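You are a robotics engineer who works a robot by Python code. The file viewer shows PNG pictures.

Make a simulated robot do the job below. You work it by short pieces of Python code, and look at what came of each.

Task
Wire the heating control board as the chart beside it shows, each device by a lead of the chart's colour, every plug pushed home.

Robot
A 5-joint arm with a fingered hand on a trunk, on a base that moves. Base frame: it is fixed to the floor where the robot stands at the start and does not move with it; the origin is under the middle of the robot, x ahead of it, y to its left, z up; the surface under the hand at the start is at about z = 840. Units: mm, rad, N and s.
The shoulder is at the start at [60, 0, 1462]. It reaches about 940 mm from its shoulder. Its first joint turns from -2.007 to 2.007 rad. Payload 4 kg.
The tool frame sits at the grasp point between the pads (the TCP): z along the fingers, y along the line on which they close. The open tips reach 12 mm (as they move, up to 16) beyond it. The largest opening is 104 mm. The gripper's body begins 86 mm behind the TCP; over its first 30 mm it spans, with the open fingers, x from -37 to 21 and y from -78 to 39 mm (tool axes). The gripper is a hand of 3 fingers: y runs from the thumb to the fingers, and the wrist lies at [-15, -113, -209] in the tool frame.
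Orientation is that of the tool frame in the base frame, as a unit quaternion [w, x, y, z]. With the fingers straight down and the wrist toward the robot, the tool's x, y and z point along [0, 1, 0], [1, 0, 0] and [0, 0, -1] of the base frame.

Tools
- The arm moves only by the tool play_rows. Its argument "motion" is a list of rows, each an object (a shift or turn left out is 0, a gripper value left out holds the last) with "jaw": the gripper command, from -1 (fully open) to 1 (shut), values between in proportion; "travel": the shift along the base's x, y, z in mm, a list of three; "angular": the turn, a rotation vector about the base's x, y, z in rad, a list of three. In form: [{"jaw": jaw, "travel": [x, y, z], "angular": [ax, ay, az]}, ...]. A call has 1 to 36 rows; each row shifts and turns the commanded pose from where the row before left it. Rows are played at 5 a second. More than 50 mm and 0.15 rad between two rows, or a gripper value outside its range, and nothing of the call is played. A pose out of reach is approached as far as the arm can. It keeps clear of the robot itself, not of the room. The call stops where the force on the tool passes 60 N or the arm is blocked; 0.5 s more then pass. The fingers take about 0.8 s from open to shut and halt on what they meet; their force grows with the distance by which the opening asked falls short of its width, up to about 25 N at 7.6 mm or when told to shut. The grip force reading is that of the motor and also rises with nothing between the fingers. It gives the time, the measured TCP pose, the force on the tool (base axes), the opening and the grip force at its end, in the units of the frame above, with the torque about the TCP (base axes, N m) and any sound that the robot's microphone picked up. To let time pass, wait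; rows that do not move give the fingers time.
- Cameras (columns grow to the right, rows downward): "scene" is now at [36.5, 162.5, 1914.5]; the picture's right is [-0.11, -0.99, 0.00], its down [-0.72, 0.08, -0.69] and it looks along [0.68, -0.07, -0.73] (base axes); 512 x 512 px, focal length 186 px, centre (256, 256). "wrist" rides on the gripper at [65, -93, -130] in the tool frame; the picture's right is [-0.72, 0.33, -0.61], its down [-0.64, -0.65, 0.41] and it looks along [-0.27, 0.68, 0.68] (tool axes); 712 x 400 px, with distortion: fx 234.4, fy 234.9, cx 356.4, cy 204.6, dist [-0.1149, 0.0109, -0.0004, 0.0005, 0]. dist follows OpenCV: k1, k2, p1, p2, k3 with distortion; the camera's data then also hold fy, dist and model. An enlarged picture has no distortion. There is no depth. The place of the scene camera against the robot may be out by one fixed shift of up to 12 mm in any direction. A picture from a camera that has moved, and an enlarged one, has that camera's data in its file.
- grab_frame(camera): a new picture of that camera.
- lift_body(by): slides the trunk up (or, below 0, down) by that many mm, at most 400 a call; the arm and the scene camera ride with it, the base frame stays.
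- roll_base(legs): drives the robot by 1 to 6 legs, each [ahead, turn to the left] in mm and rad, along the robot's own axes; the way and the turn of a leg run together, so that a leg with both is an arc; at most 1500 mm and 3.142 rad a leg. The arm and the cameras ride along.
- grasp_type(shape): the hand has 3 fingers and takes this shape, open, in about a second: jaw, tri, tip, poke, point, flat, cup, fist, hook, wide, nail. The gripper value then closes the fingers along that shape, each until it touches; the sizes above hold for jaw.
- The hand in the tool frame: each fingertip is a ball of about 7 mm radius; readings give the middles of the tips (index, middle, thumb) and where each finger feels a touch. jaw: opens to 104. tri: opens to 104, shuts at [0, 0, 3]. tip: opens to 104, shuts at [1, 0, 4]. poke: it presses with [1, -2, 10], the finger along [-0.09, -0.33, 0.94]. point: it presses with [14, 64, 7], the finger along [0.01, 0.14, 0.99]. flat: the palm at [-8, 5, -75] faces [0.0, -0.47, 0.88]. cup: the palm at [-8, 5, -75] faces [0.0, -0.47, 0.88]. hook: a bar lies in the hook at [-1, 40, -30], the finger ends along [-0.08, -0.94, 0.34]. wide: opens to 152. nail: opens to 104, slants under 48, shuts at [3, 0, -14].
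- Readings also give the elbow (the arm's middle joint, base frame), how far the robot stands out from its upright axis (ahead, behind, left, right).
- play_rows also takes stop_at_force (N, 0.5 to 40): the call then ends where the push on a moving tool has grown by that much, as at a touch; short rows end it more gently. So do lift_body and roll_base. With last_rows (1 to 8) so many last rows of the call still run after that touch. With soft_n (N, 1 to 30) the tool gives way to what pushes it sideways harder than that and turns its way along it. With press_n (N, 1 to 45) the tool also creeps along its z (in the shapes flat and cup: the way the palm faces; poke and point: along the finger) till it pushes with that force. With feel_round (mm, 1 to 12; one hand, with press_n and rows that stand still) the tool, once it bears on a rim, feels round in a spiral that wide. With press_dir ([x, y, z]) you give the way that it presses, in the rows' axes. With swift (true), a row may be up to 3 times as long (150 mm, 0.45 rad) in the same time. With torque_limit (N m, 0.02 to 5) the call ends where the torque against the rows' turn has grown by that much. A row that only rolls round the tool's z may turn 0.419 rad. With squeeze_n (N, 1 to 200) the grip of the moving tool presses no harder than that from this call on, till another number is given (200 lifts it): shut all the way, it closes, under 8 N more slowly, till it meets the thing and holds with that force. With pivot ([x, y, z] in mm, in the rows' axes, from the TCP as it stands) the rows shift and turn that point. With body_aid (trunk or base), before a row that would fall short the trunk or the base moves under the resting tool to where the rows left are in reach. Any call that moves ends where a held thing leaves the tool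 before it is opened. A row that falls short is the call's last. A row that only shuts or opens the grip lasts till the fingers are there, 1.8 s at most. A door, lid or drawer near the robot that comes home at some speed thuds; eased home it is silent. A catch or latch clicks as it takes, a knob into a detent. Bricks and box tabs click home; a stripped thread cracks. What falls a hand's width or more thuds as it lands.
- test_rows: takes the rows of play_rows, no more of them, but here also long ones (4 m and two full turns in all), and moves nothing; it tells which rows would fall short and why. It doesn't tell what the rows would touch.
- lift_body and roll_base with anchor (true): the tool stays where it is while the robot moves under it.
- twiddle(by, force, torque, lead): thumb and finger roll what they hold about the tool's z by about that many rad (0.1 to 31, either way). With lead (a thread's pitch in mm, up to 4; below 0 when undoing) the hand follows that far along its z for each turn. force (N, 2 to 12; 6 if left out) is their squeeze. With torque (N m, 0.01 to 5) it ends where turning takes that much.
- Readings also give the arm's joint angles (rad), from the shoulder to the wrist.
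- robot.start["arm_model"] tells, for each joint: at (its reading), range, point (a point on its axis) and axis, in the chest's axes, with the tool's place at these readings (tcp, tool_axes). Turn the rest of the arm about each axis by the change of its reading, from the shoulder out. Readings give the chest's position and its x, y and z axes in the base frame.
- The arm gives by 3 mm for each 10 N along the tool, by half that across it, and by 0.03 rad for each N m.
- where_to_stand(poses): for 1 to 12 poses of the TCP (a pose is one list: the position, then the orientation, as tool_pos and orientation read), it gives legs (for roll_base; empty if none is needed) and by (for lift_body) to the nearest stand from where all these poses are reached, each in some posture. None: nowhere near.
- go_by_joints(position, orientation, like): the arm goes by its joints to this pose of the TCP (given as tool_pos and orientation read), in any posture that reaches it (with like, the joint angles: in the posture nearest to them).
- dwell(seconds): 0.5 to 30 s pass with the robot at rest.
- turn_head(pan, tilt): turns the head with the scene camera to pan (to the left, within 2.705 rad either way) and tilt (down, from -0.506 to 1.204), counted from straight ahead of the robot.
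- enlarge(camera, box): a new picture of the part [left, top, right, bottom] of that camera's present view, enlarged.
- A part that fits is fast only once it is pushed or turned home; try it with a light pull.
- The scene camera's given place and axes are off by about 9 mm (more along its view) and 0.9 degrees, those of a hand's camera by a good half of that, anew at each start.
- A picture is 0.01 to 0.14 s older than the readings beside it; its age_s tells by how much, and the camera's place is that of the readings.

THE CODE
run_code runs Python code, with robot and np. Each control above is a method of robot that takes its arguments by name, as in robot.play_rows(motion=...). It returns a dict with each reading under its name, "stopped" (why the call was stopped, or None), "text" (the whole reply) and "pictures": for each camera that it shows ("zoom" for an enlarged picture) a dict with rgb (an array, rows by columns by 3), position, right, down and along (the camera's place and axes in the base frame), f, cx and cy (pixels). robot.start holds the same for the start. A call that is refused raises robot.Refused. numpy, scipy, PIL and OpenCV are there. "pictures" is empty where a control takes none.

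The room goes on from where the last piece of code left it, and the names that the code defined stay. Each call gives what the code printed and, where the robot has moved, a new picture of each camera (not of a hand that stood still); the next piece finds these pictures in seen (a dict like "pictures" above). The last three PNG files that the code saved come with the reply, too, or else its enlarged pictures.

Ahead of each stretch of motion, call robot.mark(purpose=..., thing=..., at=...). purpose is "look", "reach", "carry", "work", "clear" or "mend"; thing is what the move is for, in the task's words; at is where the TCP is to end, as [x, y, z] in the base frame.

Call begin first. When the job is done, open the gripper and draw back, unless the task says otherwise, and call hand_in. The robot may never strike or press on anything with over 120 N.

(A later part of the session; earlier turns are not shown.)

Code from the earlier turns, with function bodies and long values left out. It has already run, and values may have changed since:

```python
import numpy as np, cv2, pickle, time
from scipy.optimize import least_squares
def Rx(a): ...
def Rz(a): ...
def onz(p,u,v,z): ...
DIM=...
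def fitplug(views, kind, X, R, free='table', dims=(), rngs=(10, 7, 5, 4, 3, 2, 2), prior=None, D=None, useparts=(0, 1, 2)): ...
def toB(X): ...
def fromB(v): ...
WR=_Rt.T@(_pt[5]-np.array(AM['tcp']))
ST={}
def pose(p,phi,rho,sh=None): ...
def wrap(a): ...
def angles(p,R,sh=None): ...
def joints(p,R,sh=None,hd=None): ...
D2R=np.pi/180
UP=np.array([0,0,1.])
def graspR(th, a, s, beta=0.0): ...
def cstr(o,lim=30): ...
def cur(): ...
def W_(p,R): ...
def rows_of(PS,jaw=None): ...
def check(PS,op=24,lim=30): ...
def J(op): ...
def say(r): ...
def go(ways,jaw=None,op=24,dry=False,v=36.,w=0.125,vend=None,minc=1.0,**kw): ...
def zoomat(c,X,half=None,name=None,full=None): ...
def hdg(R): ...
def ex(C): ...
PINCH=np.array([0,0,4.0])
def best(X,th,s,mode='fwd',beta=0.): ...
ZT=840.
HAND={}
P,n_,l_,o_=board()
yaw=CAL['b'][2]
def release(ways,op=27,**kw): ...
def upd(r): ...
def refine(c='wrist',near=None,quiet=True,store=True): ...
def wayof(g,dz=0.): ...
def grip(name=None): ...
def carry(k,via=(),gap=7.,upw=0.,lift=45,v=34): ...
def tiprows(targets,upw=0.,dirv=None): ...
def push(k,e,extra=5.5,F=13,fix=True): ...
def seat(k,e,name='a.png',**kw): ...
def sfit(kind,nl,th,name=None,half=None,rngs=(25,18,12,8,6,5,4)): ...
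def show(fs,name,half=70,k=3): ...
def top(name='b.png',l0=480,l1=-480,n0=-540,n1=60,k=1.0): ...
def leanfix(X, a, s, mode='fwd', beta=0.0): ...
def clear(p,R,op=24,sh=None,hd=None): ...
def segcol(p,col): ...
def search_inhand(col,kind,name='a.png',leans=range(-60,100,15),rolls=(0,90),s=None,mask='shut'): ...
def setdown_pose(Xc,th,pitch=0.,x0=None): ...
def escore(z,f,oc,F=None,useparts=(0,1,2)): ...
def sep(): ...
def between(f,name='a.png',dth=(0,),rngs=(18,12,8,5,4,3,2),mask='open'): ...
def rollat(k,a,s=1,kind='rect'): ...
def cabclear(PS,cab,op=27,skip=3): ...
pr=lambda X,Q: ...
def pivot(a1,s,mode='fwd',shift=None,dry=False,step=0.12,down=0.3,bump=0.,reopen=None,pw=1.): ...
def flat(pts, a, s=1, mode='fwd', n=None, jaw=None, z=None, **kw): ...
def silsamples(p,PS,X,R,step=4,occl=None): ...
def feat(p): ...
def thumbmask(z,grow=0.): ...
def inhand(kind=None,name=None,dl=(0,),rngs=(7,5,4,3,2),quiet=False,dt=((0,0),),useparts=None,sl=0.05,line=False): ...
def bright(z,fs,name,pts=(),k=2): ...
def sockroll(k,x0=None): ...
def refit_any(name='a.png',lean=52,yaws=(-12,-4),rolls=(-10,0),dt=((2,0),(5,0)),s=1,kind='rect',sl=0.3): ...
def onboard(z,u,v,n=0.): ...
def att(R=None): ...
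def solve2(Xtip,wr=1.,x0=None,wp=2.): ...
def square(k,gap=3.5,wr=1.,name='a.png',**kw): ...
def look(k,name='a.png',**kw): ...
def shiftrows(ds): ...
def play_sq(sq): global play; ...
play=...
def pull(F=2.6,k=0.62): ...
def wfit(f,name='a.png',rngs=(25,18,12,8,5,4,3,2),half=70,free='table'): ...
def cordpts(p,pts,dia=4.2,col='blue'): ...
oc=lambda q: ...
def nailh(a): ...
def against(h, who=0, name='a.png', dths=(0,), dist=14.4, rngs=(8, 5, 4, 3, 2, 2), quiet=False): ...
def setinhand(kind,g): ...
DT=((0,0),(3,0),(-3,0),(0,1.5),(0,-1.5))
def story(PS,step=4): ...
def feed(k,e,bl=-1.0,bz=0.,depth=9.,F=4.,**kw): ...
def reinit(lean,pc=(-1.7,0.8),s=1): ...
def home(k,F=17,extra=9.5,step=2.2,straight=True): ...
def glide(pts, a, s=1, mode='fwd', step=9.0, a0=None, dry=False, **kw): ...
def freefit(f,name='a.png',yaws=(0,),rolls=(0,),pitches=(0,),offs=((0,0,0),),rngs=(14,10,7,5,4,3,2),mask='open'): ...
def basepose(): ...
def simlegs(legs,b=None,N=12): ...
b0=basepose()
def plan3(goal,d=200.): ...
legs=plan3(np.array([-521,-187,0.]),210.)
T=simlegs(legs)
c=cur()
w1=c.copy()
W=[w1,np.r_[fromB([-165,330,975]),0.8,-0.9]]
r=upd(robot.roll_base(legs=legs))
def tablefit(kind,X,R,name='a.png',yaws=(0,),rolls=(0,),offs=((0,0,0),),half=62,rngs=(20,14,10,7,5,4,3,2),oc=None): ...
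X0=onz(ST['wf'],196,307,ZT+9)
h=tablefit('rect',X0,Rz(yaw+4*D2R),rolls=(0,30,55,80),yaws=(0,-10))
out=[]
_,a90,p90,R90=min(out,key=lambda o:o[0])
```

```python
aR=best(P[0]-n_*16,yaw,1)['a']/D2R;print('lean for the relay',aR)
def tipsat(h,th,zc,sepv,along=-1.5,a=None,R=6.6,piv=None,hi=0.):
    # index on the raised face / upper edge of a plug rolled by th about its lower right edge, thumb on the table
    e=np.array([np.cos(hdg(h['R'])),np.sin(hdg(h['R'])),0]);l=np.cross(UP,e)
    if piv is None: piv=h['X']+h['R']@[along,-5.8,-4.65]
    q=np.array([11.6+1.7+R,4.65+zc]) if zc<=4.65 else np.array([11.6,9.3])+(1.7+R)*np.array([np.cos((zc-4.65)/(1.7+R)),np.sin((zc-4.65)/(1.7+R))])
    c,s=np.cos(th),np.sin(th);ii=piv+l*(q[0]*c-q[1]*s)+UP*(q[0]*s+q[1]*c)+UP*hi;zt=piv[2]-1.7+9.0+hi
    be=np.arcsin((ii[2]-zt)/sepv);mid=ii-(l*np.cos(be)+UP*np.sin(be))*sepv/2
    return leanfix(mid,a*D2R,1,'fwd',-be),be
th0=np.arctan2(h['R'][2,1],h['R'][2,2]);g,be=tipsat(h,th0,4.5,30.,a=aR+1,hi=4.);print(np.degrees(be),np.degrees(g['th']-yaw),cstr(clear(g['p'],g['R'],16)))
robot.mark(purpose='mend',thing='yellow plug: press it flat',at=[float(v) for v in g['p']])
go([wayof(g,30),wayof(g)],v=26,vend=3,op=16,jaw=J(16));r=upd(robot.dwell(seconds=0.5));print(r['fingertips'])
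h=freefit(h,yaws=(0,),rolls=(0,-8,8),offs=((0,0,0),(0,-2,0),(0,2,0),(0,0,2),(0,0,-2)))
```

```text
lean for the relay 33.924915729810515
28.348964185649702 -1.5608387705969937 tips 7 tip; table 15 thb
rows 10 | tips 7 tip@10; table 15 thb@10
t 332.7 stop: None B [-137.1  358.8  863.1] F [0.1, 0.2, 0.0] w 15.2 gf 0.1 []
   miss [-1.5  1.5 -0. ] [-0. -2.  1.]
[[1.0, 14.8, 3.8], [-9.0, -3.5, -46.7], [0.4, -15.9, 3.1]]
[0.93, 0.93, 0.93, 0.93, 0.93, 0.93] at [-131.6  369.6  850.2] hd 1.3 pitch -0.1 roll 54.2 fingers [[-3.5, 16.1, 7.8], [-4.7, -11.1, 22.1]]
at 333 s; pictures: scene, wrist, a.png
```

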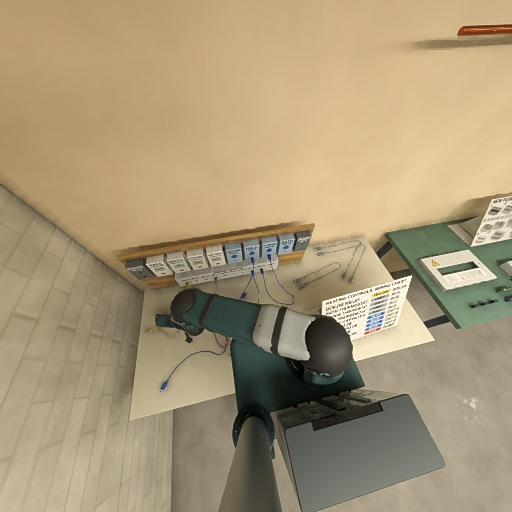

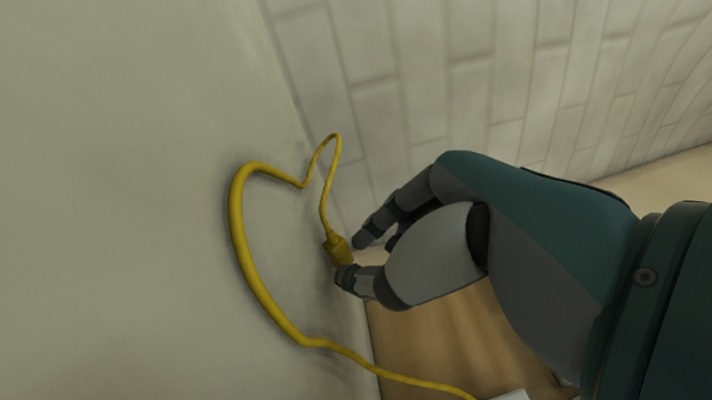

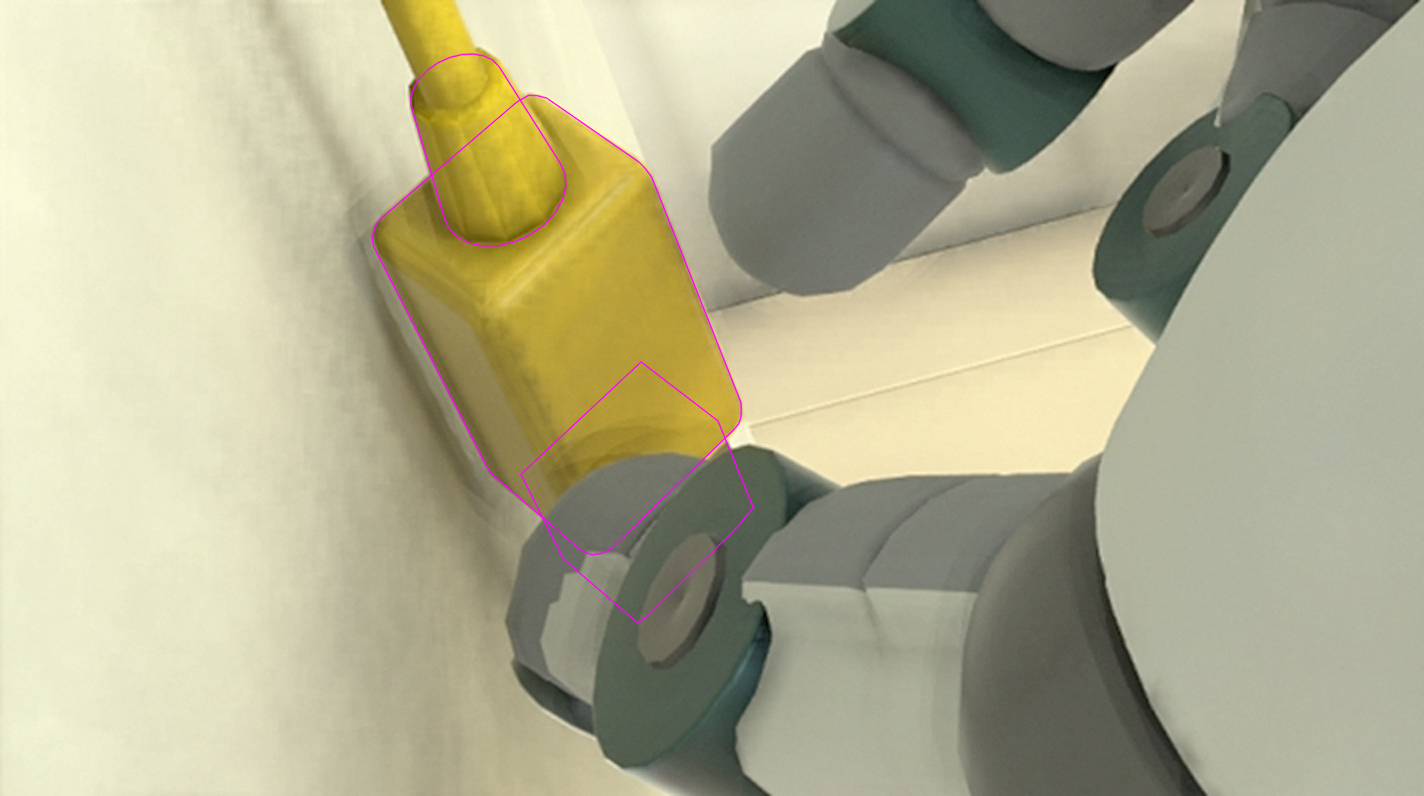

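```python
th0=np.arctan2(h['R'][2,1],h['R'][2,2]);piv=h['X']+h['R']@[-1.5,-5.8,-4.65];piv[2]=ZT+1.7+0.3;sv=30.7
c=cur();PS=[(c[:3],pose(c[:3],c[3],c[4]))]
for t in np.linspace(0,1,8):
    g,be=tipsat(h,th0*(1-t),4.5+3.8*t,sv,a=aR+1,R=6.0,piv=piv);PS.append((g['p']+g['R']@[0,0.55,0],g['R']))
check(PS,16);print(np.degrees(be))
r=play(rows_of(PS)+[{}]);print(r['fingertips'])
h1=dict(h);h1['R']=Rz(hdg(h['R']));h1['X']=piv+h1['R']@[1.5,5.8,4.65];h=freefit(h1,yaws=(0,),rolls=(0,15,30),offs=((0,0,0),(0,-3,0),(0,-2,2)))
```

```text
rows 8 | tips 2 tip@8; table 12 thb@1
10.34857654135454
t 335.5 stop: None B [-134.4  372.7  855.3] F [-0.2, -0.1, 0.6] w 17.0 gf 0.1 ['touch: [-, -, [3.4, -16.5, 11.4]]']
[[0.3, 14.6, 4.0], [-9.0, -3.5, -46.7], [0.4, -15.9, 3.1]]
[0.82, 0.8, 0.79, 0.79, 0.78, 0.69] at [-113.3  392.4  840.4] hd -28.1 pitch 14.2 roll 26.5 fingers [[-11.9, -4.5, 22.3], [1.8, -31.5, 26.3]]
at 336 s; pictures: scene, wrist, a.png
```

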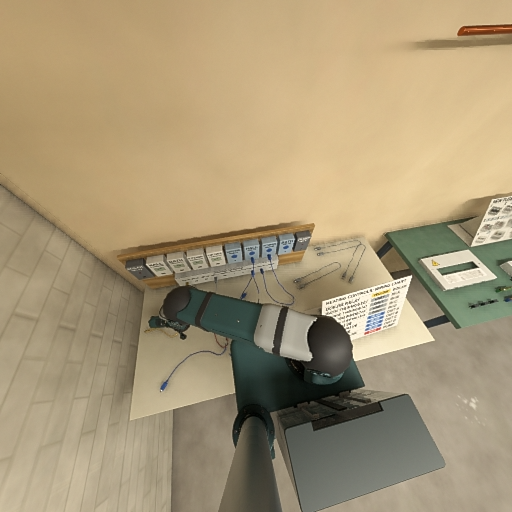

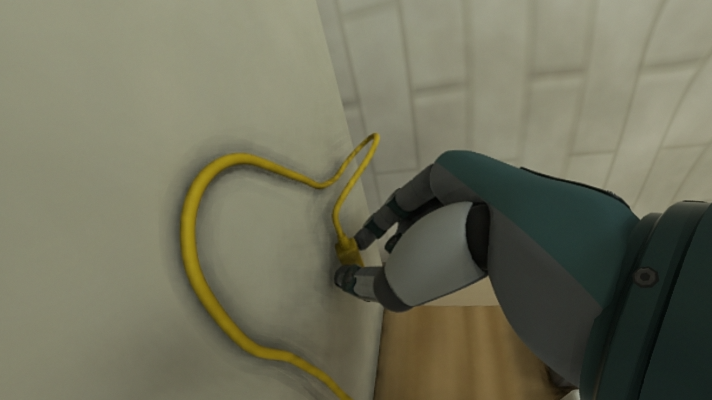

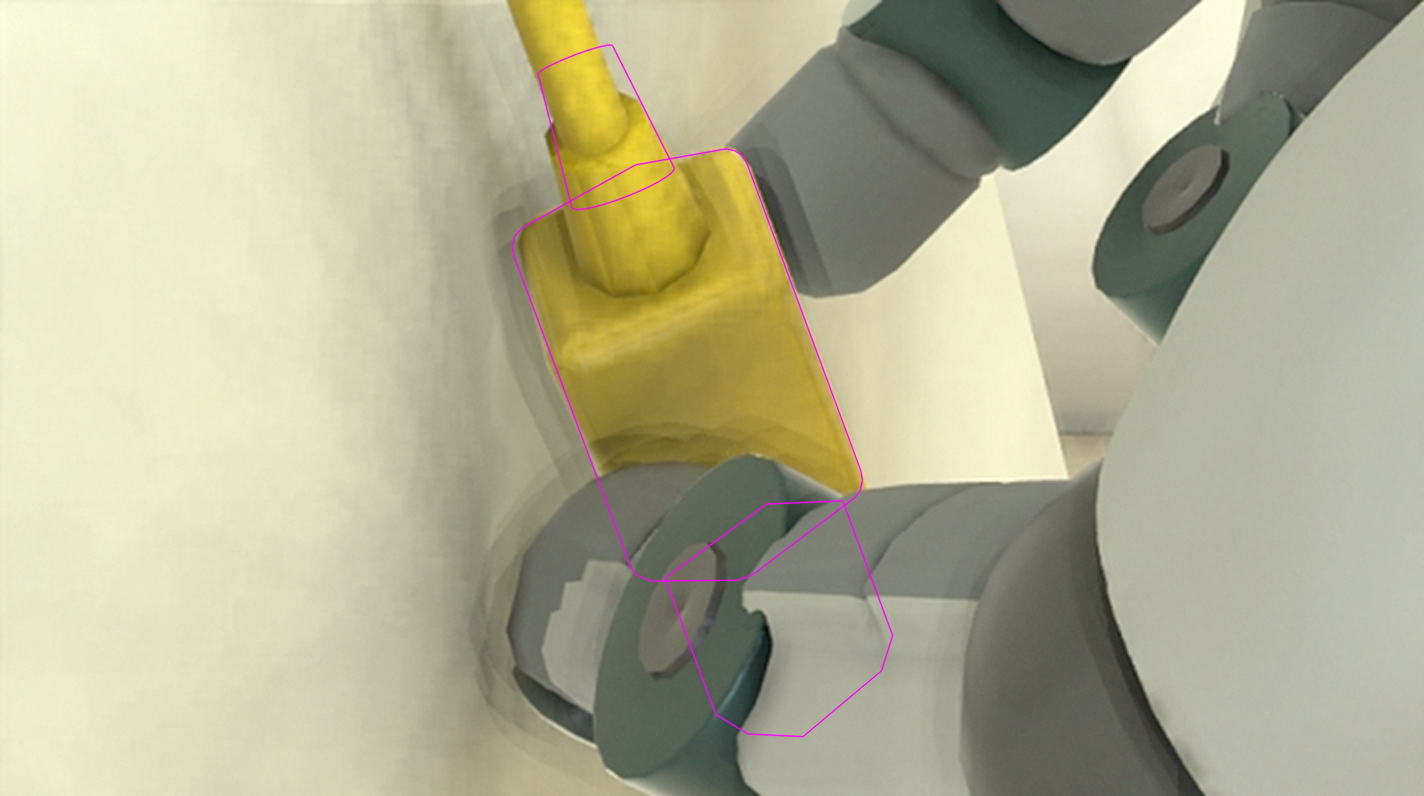

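```python
h1['X']=ST['p']+ST['R']@PINCH+n_*1.5-UP*2;h=freefit(h1,yaws=(0,5),rolls=(55,70,85),offs=((0,0,0),(0,-2,0)))
```

```text
[0.9, 0.9, 0.88, 0.88, 0.88, 0.88] at [-131.5  374.   850.1] hd 2.1 pitch 1.1 roll 65.0 fingers [[-1.8, 10.2, -10.3], [-1.7, -7.0, 14.9]]
at 336 s; pictures: a.png
```

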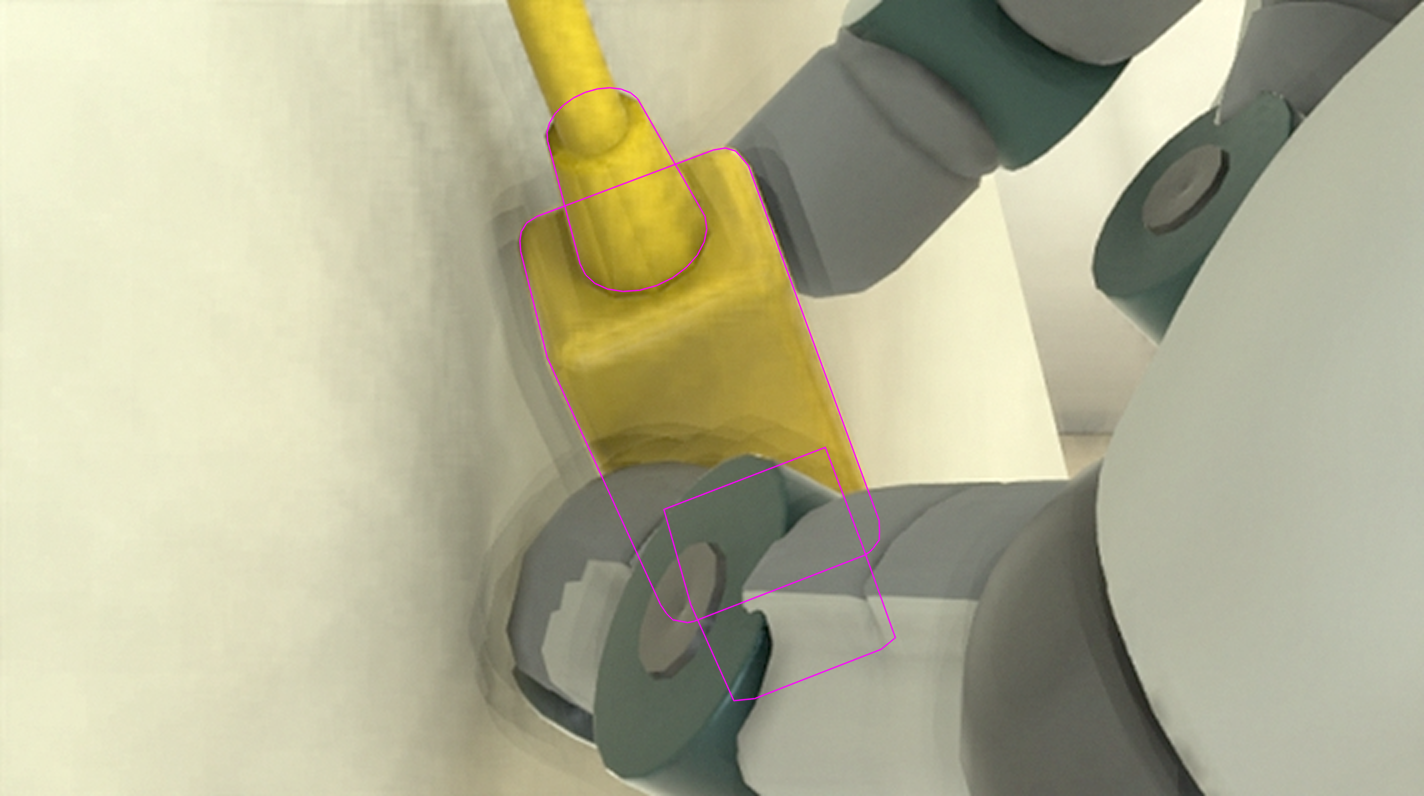

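```python
X0=ST['p']+ST['R']@PINCH;be0=-np.arcsin(ST['R'][2,1]);c=cur();PS=[(c[:3],pose(c[:3],c[3],c[4]))]
for t in np.linspace(0,1,7)[1:]:
    be=be0+(4*D2R-be0)*min(1,t*1.4);X=X0+l_*13*t+n_*1.5*t;X[2]=X0[2]+15.2*(abs(np.sin(be))-abs(np.sin(be0)));g=leanfix(X,36*D2R,1,'fwd',be);PS.append((g['p'],g['R']))
check(PS,16);print(np.degrees(g['th']-yaw))
r=play(rows_of(PS)+[{}]);print(r['fingertips'])
h1=dict(h);h1['X']=h['X']+l_*13+n_*1.5;h=freefit(h1,yaws=(0,8),rolls=(-5,8,20),offs=((0,0,0),(3,0,0)))
```

```text
rows 6 | tips 2 tip@4; table 14 idx@5
12.352013464520876
t 337.0 stop: None B [-133.5  386.7  854. ] F [0.3, -0.1, 0.4] w 17.9 gf 3.3 ['touch: [[-0.7, 8.5, 2.5], -, [0.9, -6.5, 4.1]]']
[[-0.1, 14.2, 3.3], [-8.9, -3.6, -53.3], [-0.1, -13.9, 2.4]]
[0.92, 0.92, 0.92, 0.92, 0.92, 0.92] at [-130.9  387.3  851.1] hd 14.0 pitch -2.6 roll 65.2 fingers [[0.2, 5.6, -12.1], [-1.3, -3.8, 14.3]]
at 337 s; pictures: scene, wrist, a.png
```

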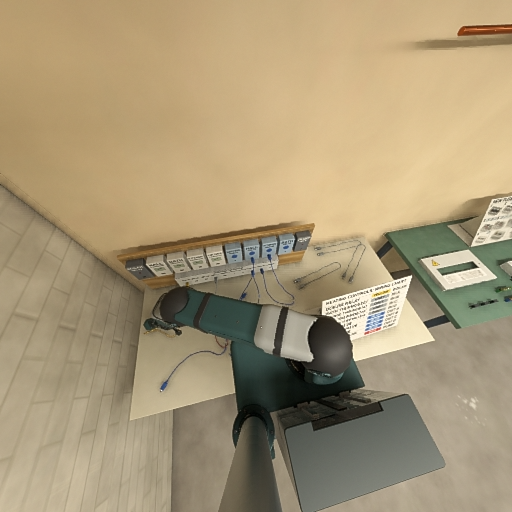

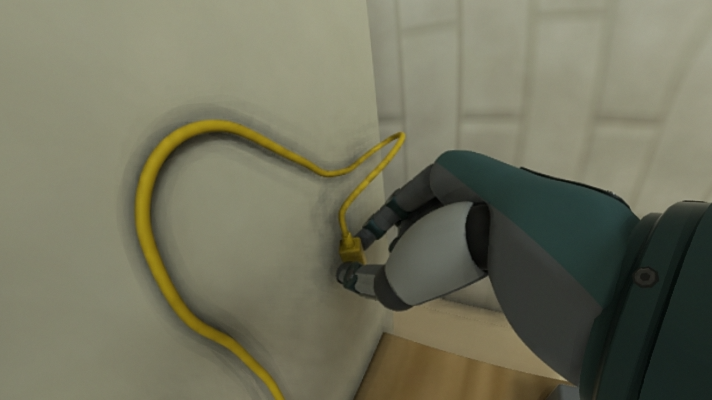

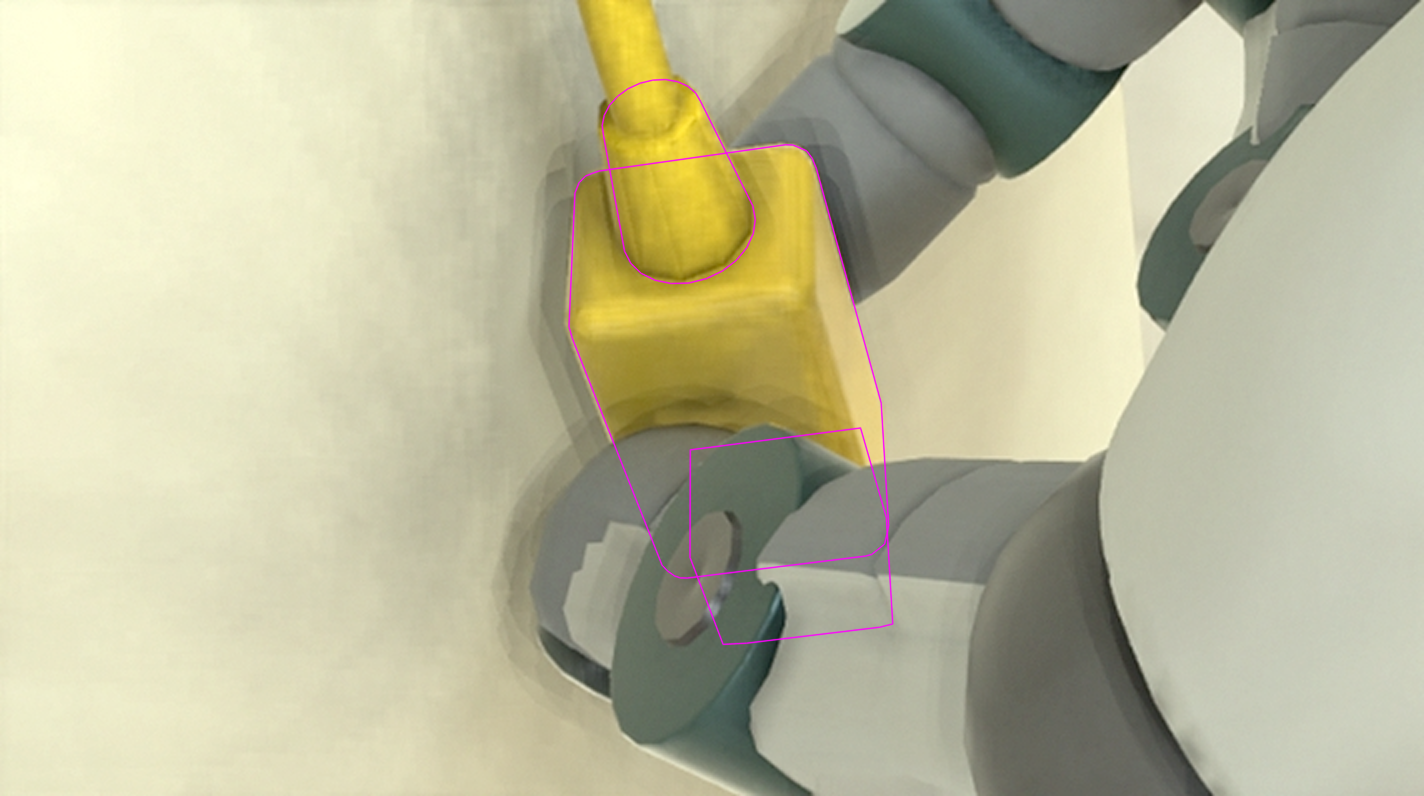

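```python
r=play([{'jaw':1.0},{}],squeeze_n=11);print(r['fingertips'])
DIM['side']=dict(DIM['rect'],W=12.7,H=15.,wt=8.2,ht=11.6)
h=freefit(h,yaws=(0,),rolls=(0,10,20),offs=((0,0,0),(0,0,2)),name=None)
M=ST['R'].T@h['R']@Rx(-np.pi/2);HAND.update(kind='side',M=M,t=ST['R'].T@(h['X']-ST['p']));inhand(name='a.png',dt=((0,0),(2,0),(-2,0)),sl=0.6)
def att(R=None):
    Q=(ST['R'] if R is None else R)@HAND['M'];ro=np.arctan2(Q[2,1],Q[2,2])-(np.pi/2 if HAND['kind']=='side' else 0);return np.round(np.degrees([np.arcsin(Q[:,0]@l_),np.arcsin(Q[2,0]),wrap(2*ro)/2]),1)
def solve2(Xtip,wr=1.,x0=None,wp=2.):
    M=HAND['M'];tp=HAND['tip'];j=2 if HAND['kind']=='side' else 1
    def res(x):
        R=pose(x[:3],x[3],x[4]);Q=R@M
        return np.r_[x[:3]+R@tp-Xtip,Q[:,0]@l_*100,Q[2,0]*100*wp,Q[2,j]*100*wr,(1-Q[:,0]@n_)*100]
    x=least_squares(res,cur() if x0 is None else x0).x;return x,pose(x[:3],x[3],x[4])
for wr in (0,1,3):
    x,R=solve2(P[0]+n_*13,wr,x0=W_(p90,R90));print(wr,np.round(x[3:],2),att(R),cstr(clear(x[:3],R,14),45))
```

```text
t 337.9 stop: None B [-133.7  386.5  854. ] F [0.5, -0.3, 0.8] w 13.8 gf 8.9 ['mean force: [0.03, -0.21, -0.11]', 'touch: [[0.2, 7.3, 1.3], -, [1.2, -6.5, 3.7]]']
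[[1.3, 12.0, 3.5], [-9.2, -1.9, -58.2], [-0.7, -11.7, 3.1]]
[0.93, 0.93, 0.93, 0.93, 0.93, 0.93] at [-131.4  387.3  850.7] hd 13.1 pitch -2.2 roll 70.9 fingers [[-0.8, 3.1, -10.4], [0.1, -1.7, 12.9]]
inhand t [1.  0.2 3.1] pinch at [0.7 0.3] lean 38.1 yaw 0.8 roll 16.9 off line -2.4 13.0 sep 23.8 scores [0.93, 0.93, 0.93]
0 [-0.67  0.04] [ -0.    0.  -14.8] board 41 tip; dev 6 tip; table 36 wrist; joint 14 [-0.89  1.98  0.62 -1.7   0.04]; trunk 44 fore
1 [-0.82  0.2 ] [ 5.5  0.9 -3.7] board 40 tip; dev 5 tip; wc 35 hand; table 2 wrist; joint -23 [-0.87  2.21  0.21 -1.67  0.2 ]; trunk 16 fore
3 [-0.86  0.26] [ 7.4  1.3 -0.6] board 39 tip; dev 4 tip; wc 31 hand; table -6 wrist; joint -34 [-0.87  2.21  0.21 -1.71  0.26]; trunk 16 fore
at 338 s; pictures: scene, wrist, a.png
```

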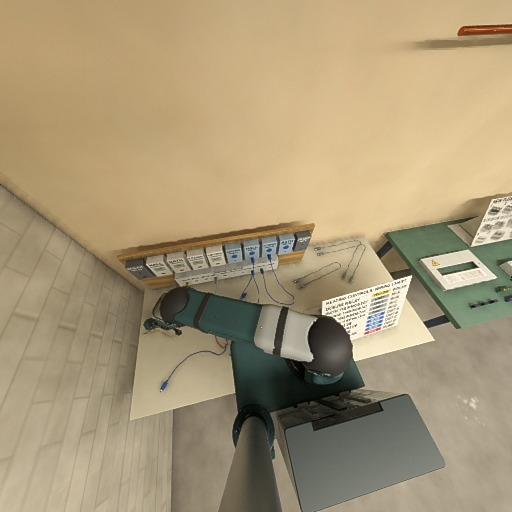

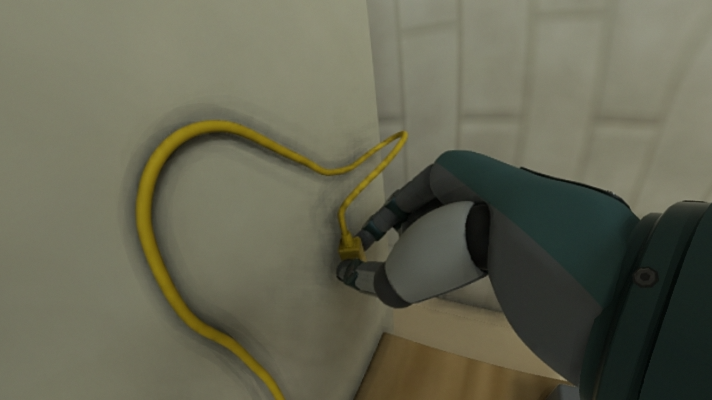

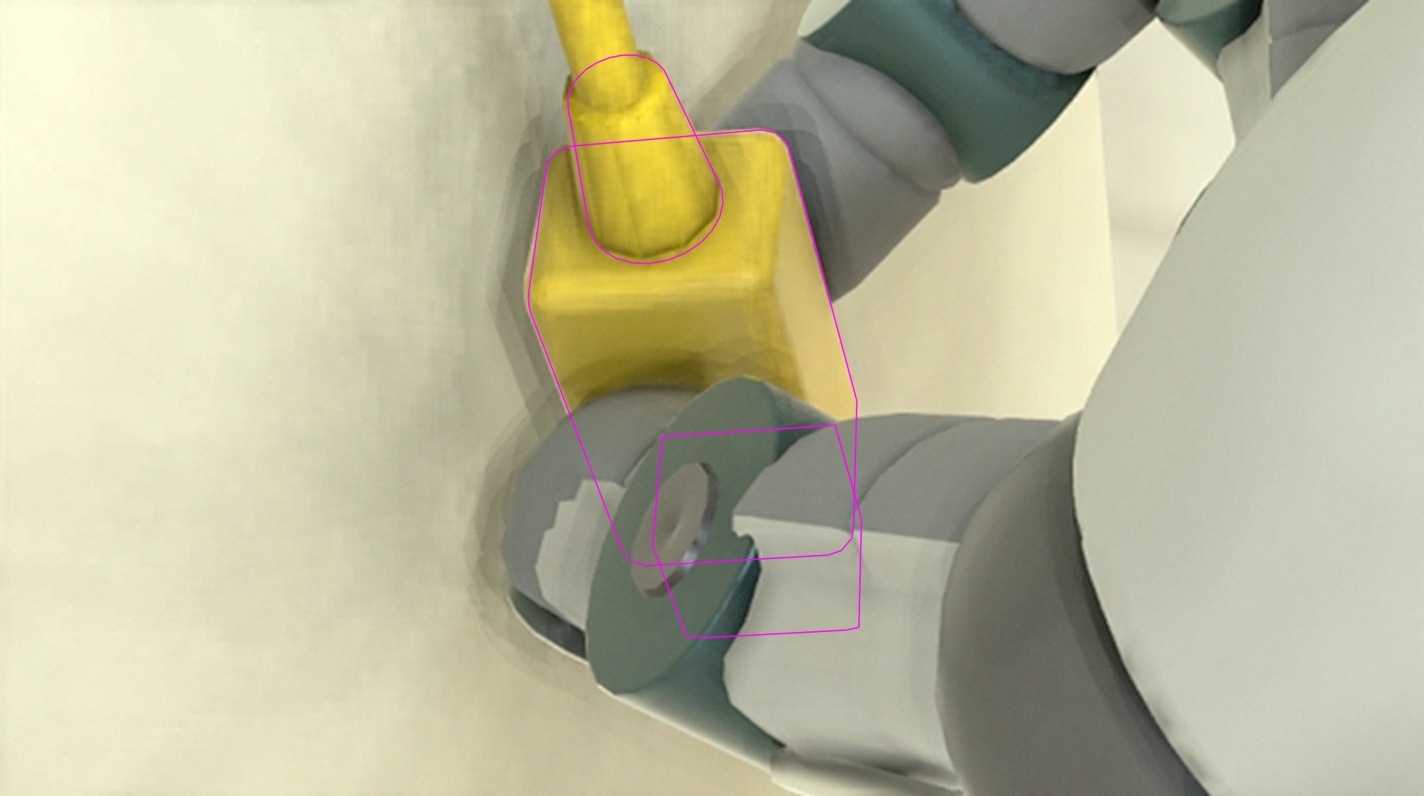

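```python
x,R=solve2(P[0]-n_*35+UP*45,0.3,x0=W_(p90,R90));print(np.round(x[3:],2),att(R))
c=cur();W=[c+np.r_[UP*45,0,0]]
for nl,z,be in (((-118,388),970,-25),((-95,384),1050,-60)):
    g=leanfix(fromB([nl[0],nl[1],z]),37*D2R,1,'fwd',be*D2R);W.append(wayof(g))
W.append(x);PS=go(W,dry=True,op=14,v=28,w=0.11);story(PS,3)
robot.mark(purpose='carry',thing='yellow plug to BOILER RELAY',at=[float(v) for v in x[:3]])
go(W,op=14,v=28,w=0.11,squeeze_n=200);print(ST['r']['fingertips'])
e=look(0,dt=DT,sl=0.6,dl=(0,))
for wr in (0,0.5,1):
    x,R=solve2(P[0]+n_*13,wr);print(wr,np.round(x[3:],2),att(R),cstr(clear(x[:3],R,14),45))
```

```text
[-0.67  0.04] [  2.8   0.4 -14.6]
rows 20 | tips 15 tip@1; table 28 idx@1; joint 10 [-0.94  1.73  1.08 -1.91  0.04]@20
[-133.  386.  855.] hd 13 pitch -2 roll -21
[-132.  386.  916.] hd 12 pitch -2 roll -19
[-125.  387.  954.] hd 5 pitch -1 roll -2
[-116.  386.  994.] hd 0 pitch -0 roll 17
[-104.  383. 1038.] hd -2 pitch 0 roll 35
[ -87.  379. 1068.] hd -1 pitch -0 roll 54
[ -69.  375. 1086.] hd 1 pitch -0 roll 70
rows 20 | tips 15 tip@1; table 28 idx@1; joint 10 [-0.94  1.73  1.08 -1.91  0.04]@20
t 342.4 stop: None B [ -64.7  372.8 1090.1] F [1.1, -0.1, -0.3] w 11.0 gf 25.0 ['touch: [[0.3, 6.8, 3.2], -, [0.5, -5.5, 3.5]]']
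   miss [-1.7 -0.2 -0.6] [-6. -6. -0.]
[[1.9, 11.3, 3.7], [-8.7, -1.9, -59.9], [1.1, -10.9, 1.8]]
wrist refined by [0, 1] [-0.6 -0.2  1. ] [ 0.4 -1.1  0.3] res 0.02
inhand t [1.4 0.3 3.3] pinch at [-0.4  0.3] lean 36.8 yaw 0.5 roll 13.7 off line 1.8 8.5 sep 22.3 scores [0.9, 0.9, 0.89, 0.3, 0.9]
tip-socket n,l,z [-36.4   -0.49  45.38] | yaw,pitch,roll [  1.5   0.4 -11.7]
0 [-0.71  0.08] [-0.  -0.  -8.4] board 40 tip; dev 5 tip; wc 45 hand; table 25 wrist; joint 3 [-0.88  2.11  0.39 -1.64  0.08]; trunk 28 fore
0.5 [-0.77  0.14] [ 1.9  0.3 -4.4] board 40 tip; dev 5 tip; wc 40 hand; table 13 wrist; joint -11 [-0.88  2.2   0.21 -1.61  0.14]; trunk 16 fore
1 [-0.8   0.17] [ 3.2  0.5 -2. ] board 40 tip; dev 5 tip; wc 37 hand; table 6 wrist; joint -19 [-0.88  2.2   0.21 -1.65  0.17]; trunk 16 fore
at 342 s; pictures: scene, wrist, a.png
```

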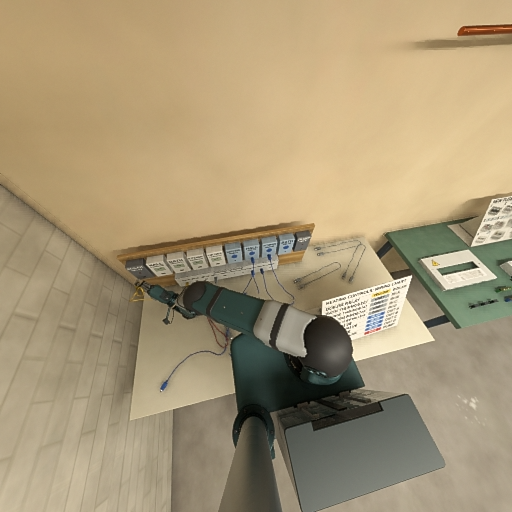

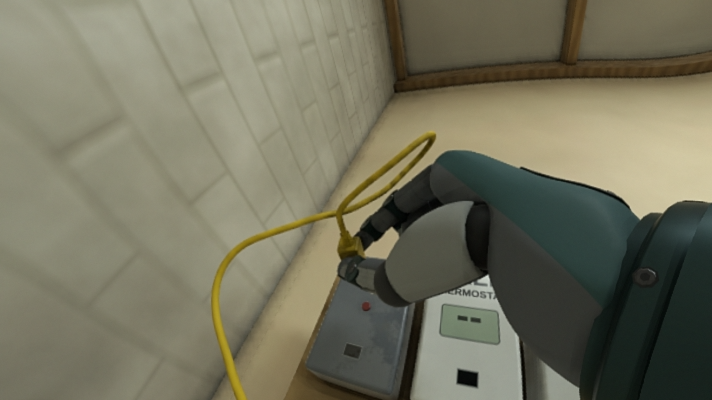

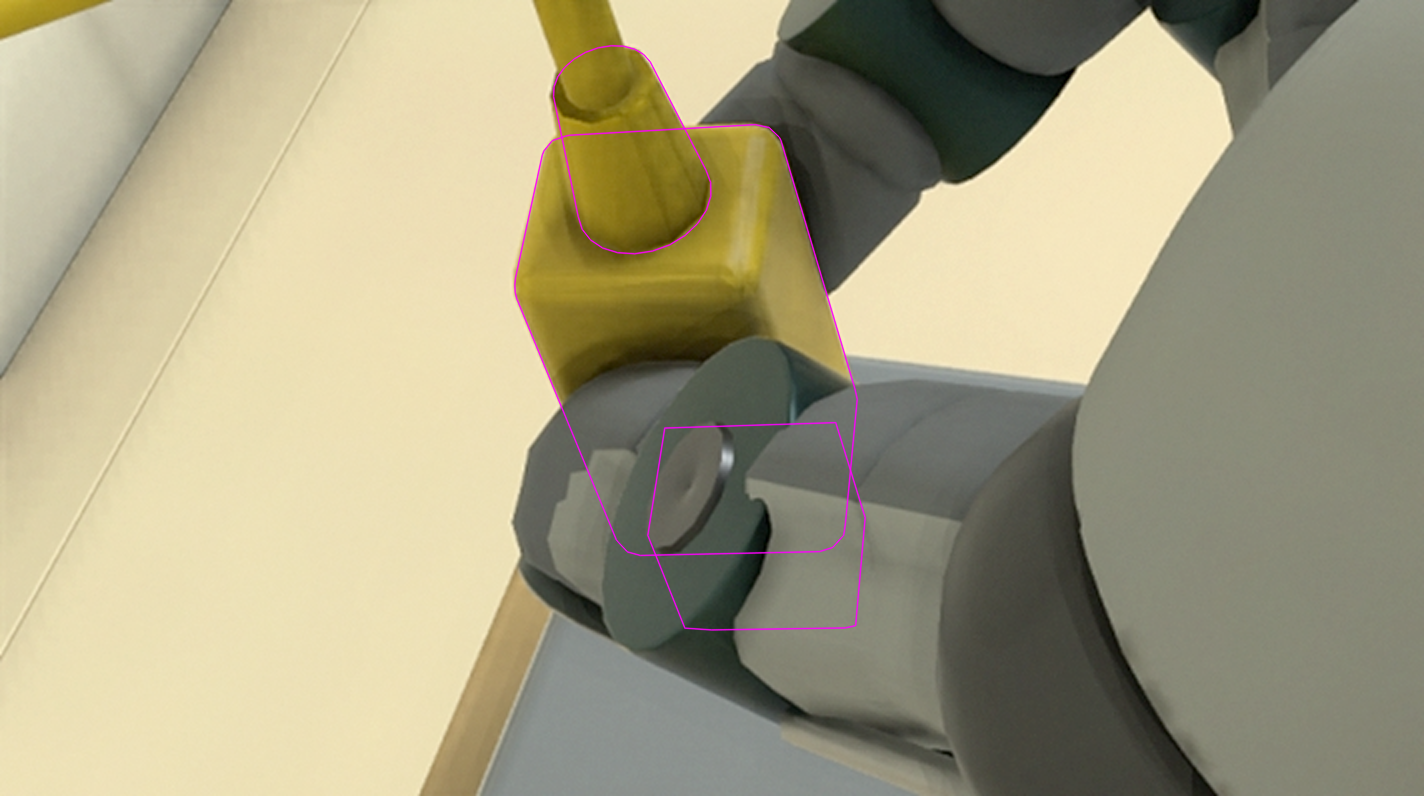

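```python
import os
sh2=ST['sh']+[0,0,-45]
print(cstr(clear(ST['p']+[0,0,-45],ST['R'],14,sh2),60))
robot.mark(purpose='carry',thing='yellow plug to the boiler relay socket',at=[float(x) for x in ST['p']+[0,0,-45]])
r=upd(robot.lift_body(by=-45));say(r)
e=look(0,sl=0.6)
for wr in (0,0.3,0.4,0.5,0.7):
    x,R=solve2(P[0]-n_*3.5,wr);print(wr,np.round(x[3:],2),att(R),cstr(clear(x[:3],R,14),40),joints(x[:3],R)[3])
```

```text
dev 55 tip; table 35 wrist; joint 9 [-0.94  1.72  1.09 -1.91  0.03]
t 343.5 stop: None B [ -63.8  373.9 1044.5] F [-0.6, -0.7, -0.4] w 10.7 gf 25.1 ['touch: [[-0.1, 7.3, 2.9], -, [0.8, -6.4, 3.4]]']
wrist refined by [0, 1] [-0.1  0.9  0.5] [-0.5 -1.   0.4] res 0.05
inhand t [0.9 0.6 3.6] pinch at [-0.4  0.6] lean 35.9 yaw -1.1 roll 11.7 off line 2.5 9.9 sep 21.0 scores [0.89]
tip-socket n,l,z [-35.05  -0.47  -0.12] | yaw,pitch,roll [ 0.5 -1.3 -9.8]
0 [-0.75  0.07] [-0. -0. -5.] dev 22 tip; table 17 wrist; joint 17 [-0.9   1.87  0.79 -1.83  0.07] 669.6951967851783
0.3 [-0.77  0.09] [ 0.6  0.1 -3.8] dev 22 tip; table 13 wrist; joint 17 [-0.9   1.9   0.74 -1.83  0.09] 674.1712232908634
0.4 [-0.78  0.1 ] [ 0.9  0.2 -3.2] dev 22 tip; table 12 wrist; joint 18 [-0.9   1.91  0.72 -1.83  0.1 ] 676.2215148195406
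0.5 [-0.78  0.1 ] [ 1.2  0.2 -2.7] dev 22 tip; table 10 wrist; joint 18 [-0.9   1.92  0.69 -1.83  0.1 ] 678.0278139095878
0.7 [-0.8   0.12] [ 1.6  0.3 -1.9] dev 22 tip; table 8 wrist; joint 17 [-0.9   1.94  0.66 -1.82  0.12] 680.7916007261733
at 344 s; pictures: scene, wrist, a.png
```

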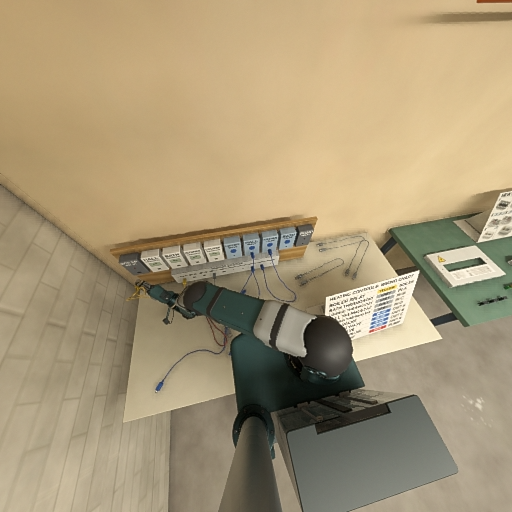

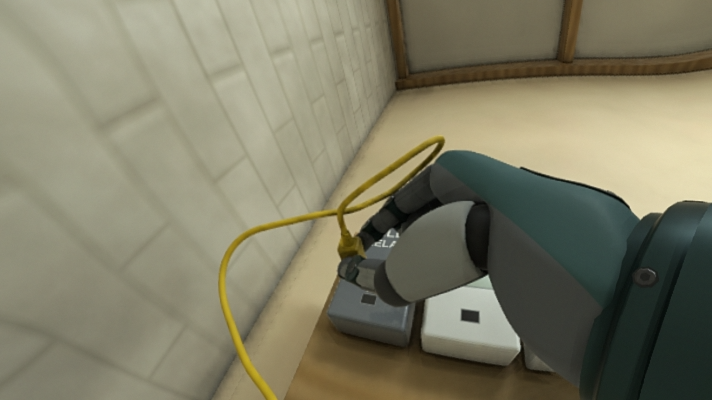

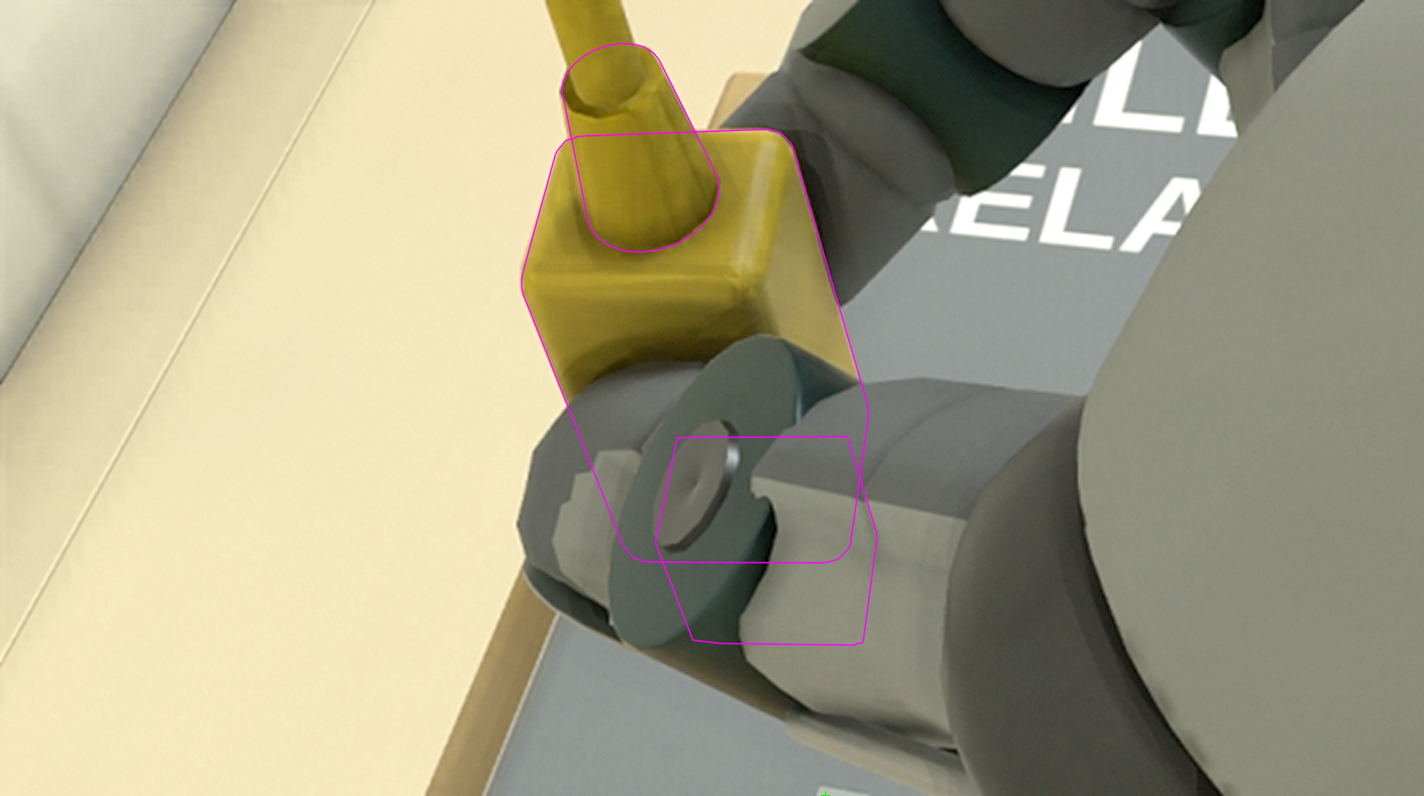

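```python
x,R=solve2(P[0]-n_*3.5,0.3);print(np.round(toB(x[:3]+R@WR)))
e=square(0,3.5,0.3,sl=0.6)
print(ST['r']['fingertips'])
```

```text
[-138.  213.  905.]
rows 2 | table 13 wrist@2; joint 13 [-0.92  1.81  0.92 -1.88  0.06]@1
t 344.3 stop: None B [ -32.7  372.4 1044.5] F [-0.2, 0.3, -0.9] w 10.7 gf 24.6 ['touch: [[0.0, 6.7, 3.2], -, [1.5, -6.5, 2.5]]']
wrist no sockets
inhand t [0.9 0.6 3.6] pinch at [-0.4  0.6] lean 36.0 yaw -1.1 roll 11.4 off line 2.6 9.6 sep 21.0 scores [0.9]
tip-socket n,l,z [-4.26 -1.22  0.69] | yaw,pitch,roll [ 0.8  0.  -3.3]
[[0.5, 11.0, 3.5], [-8.7, -1.9, -59.9], [1.2, -9.9, 2.2]]
at 344 s; pictures: scene, wrist, a.png
```

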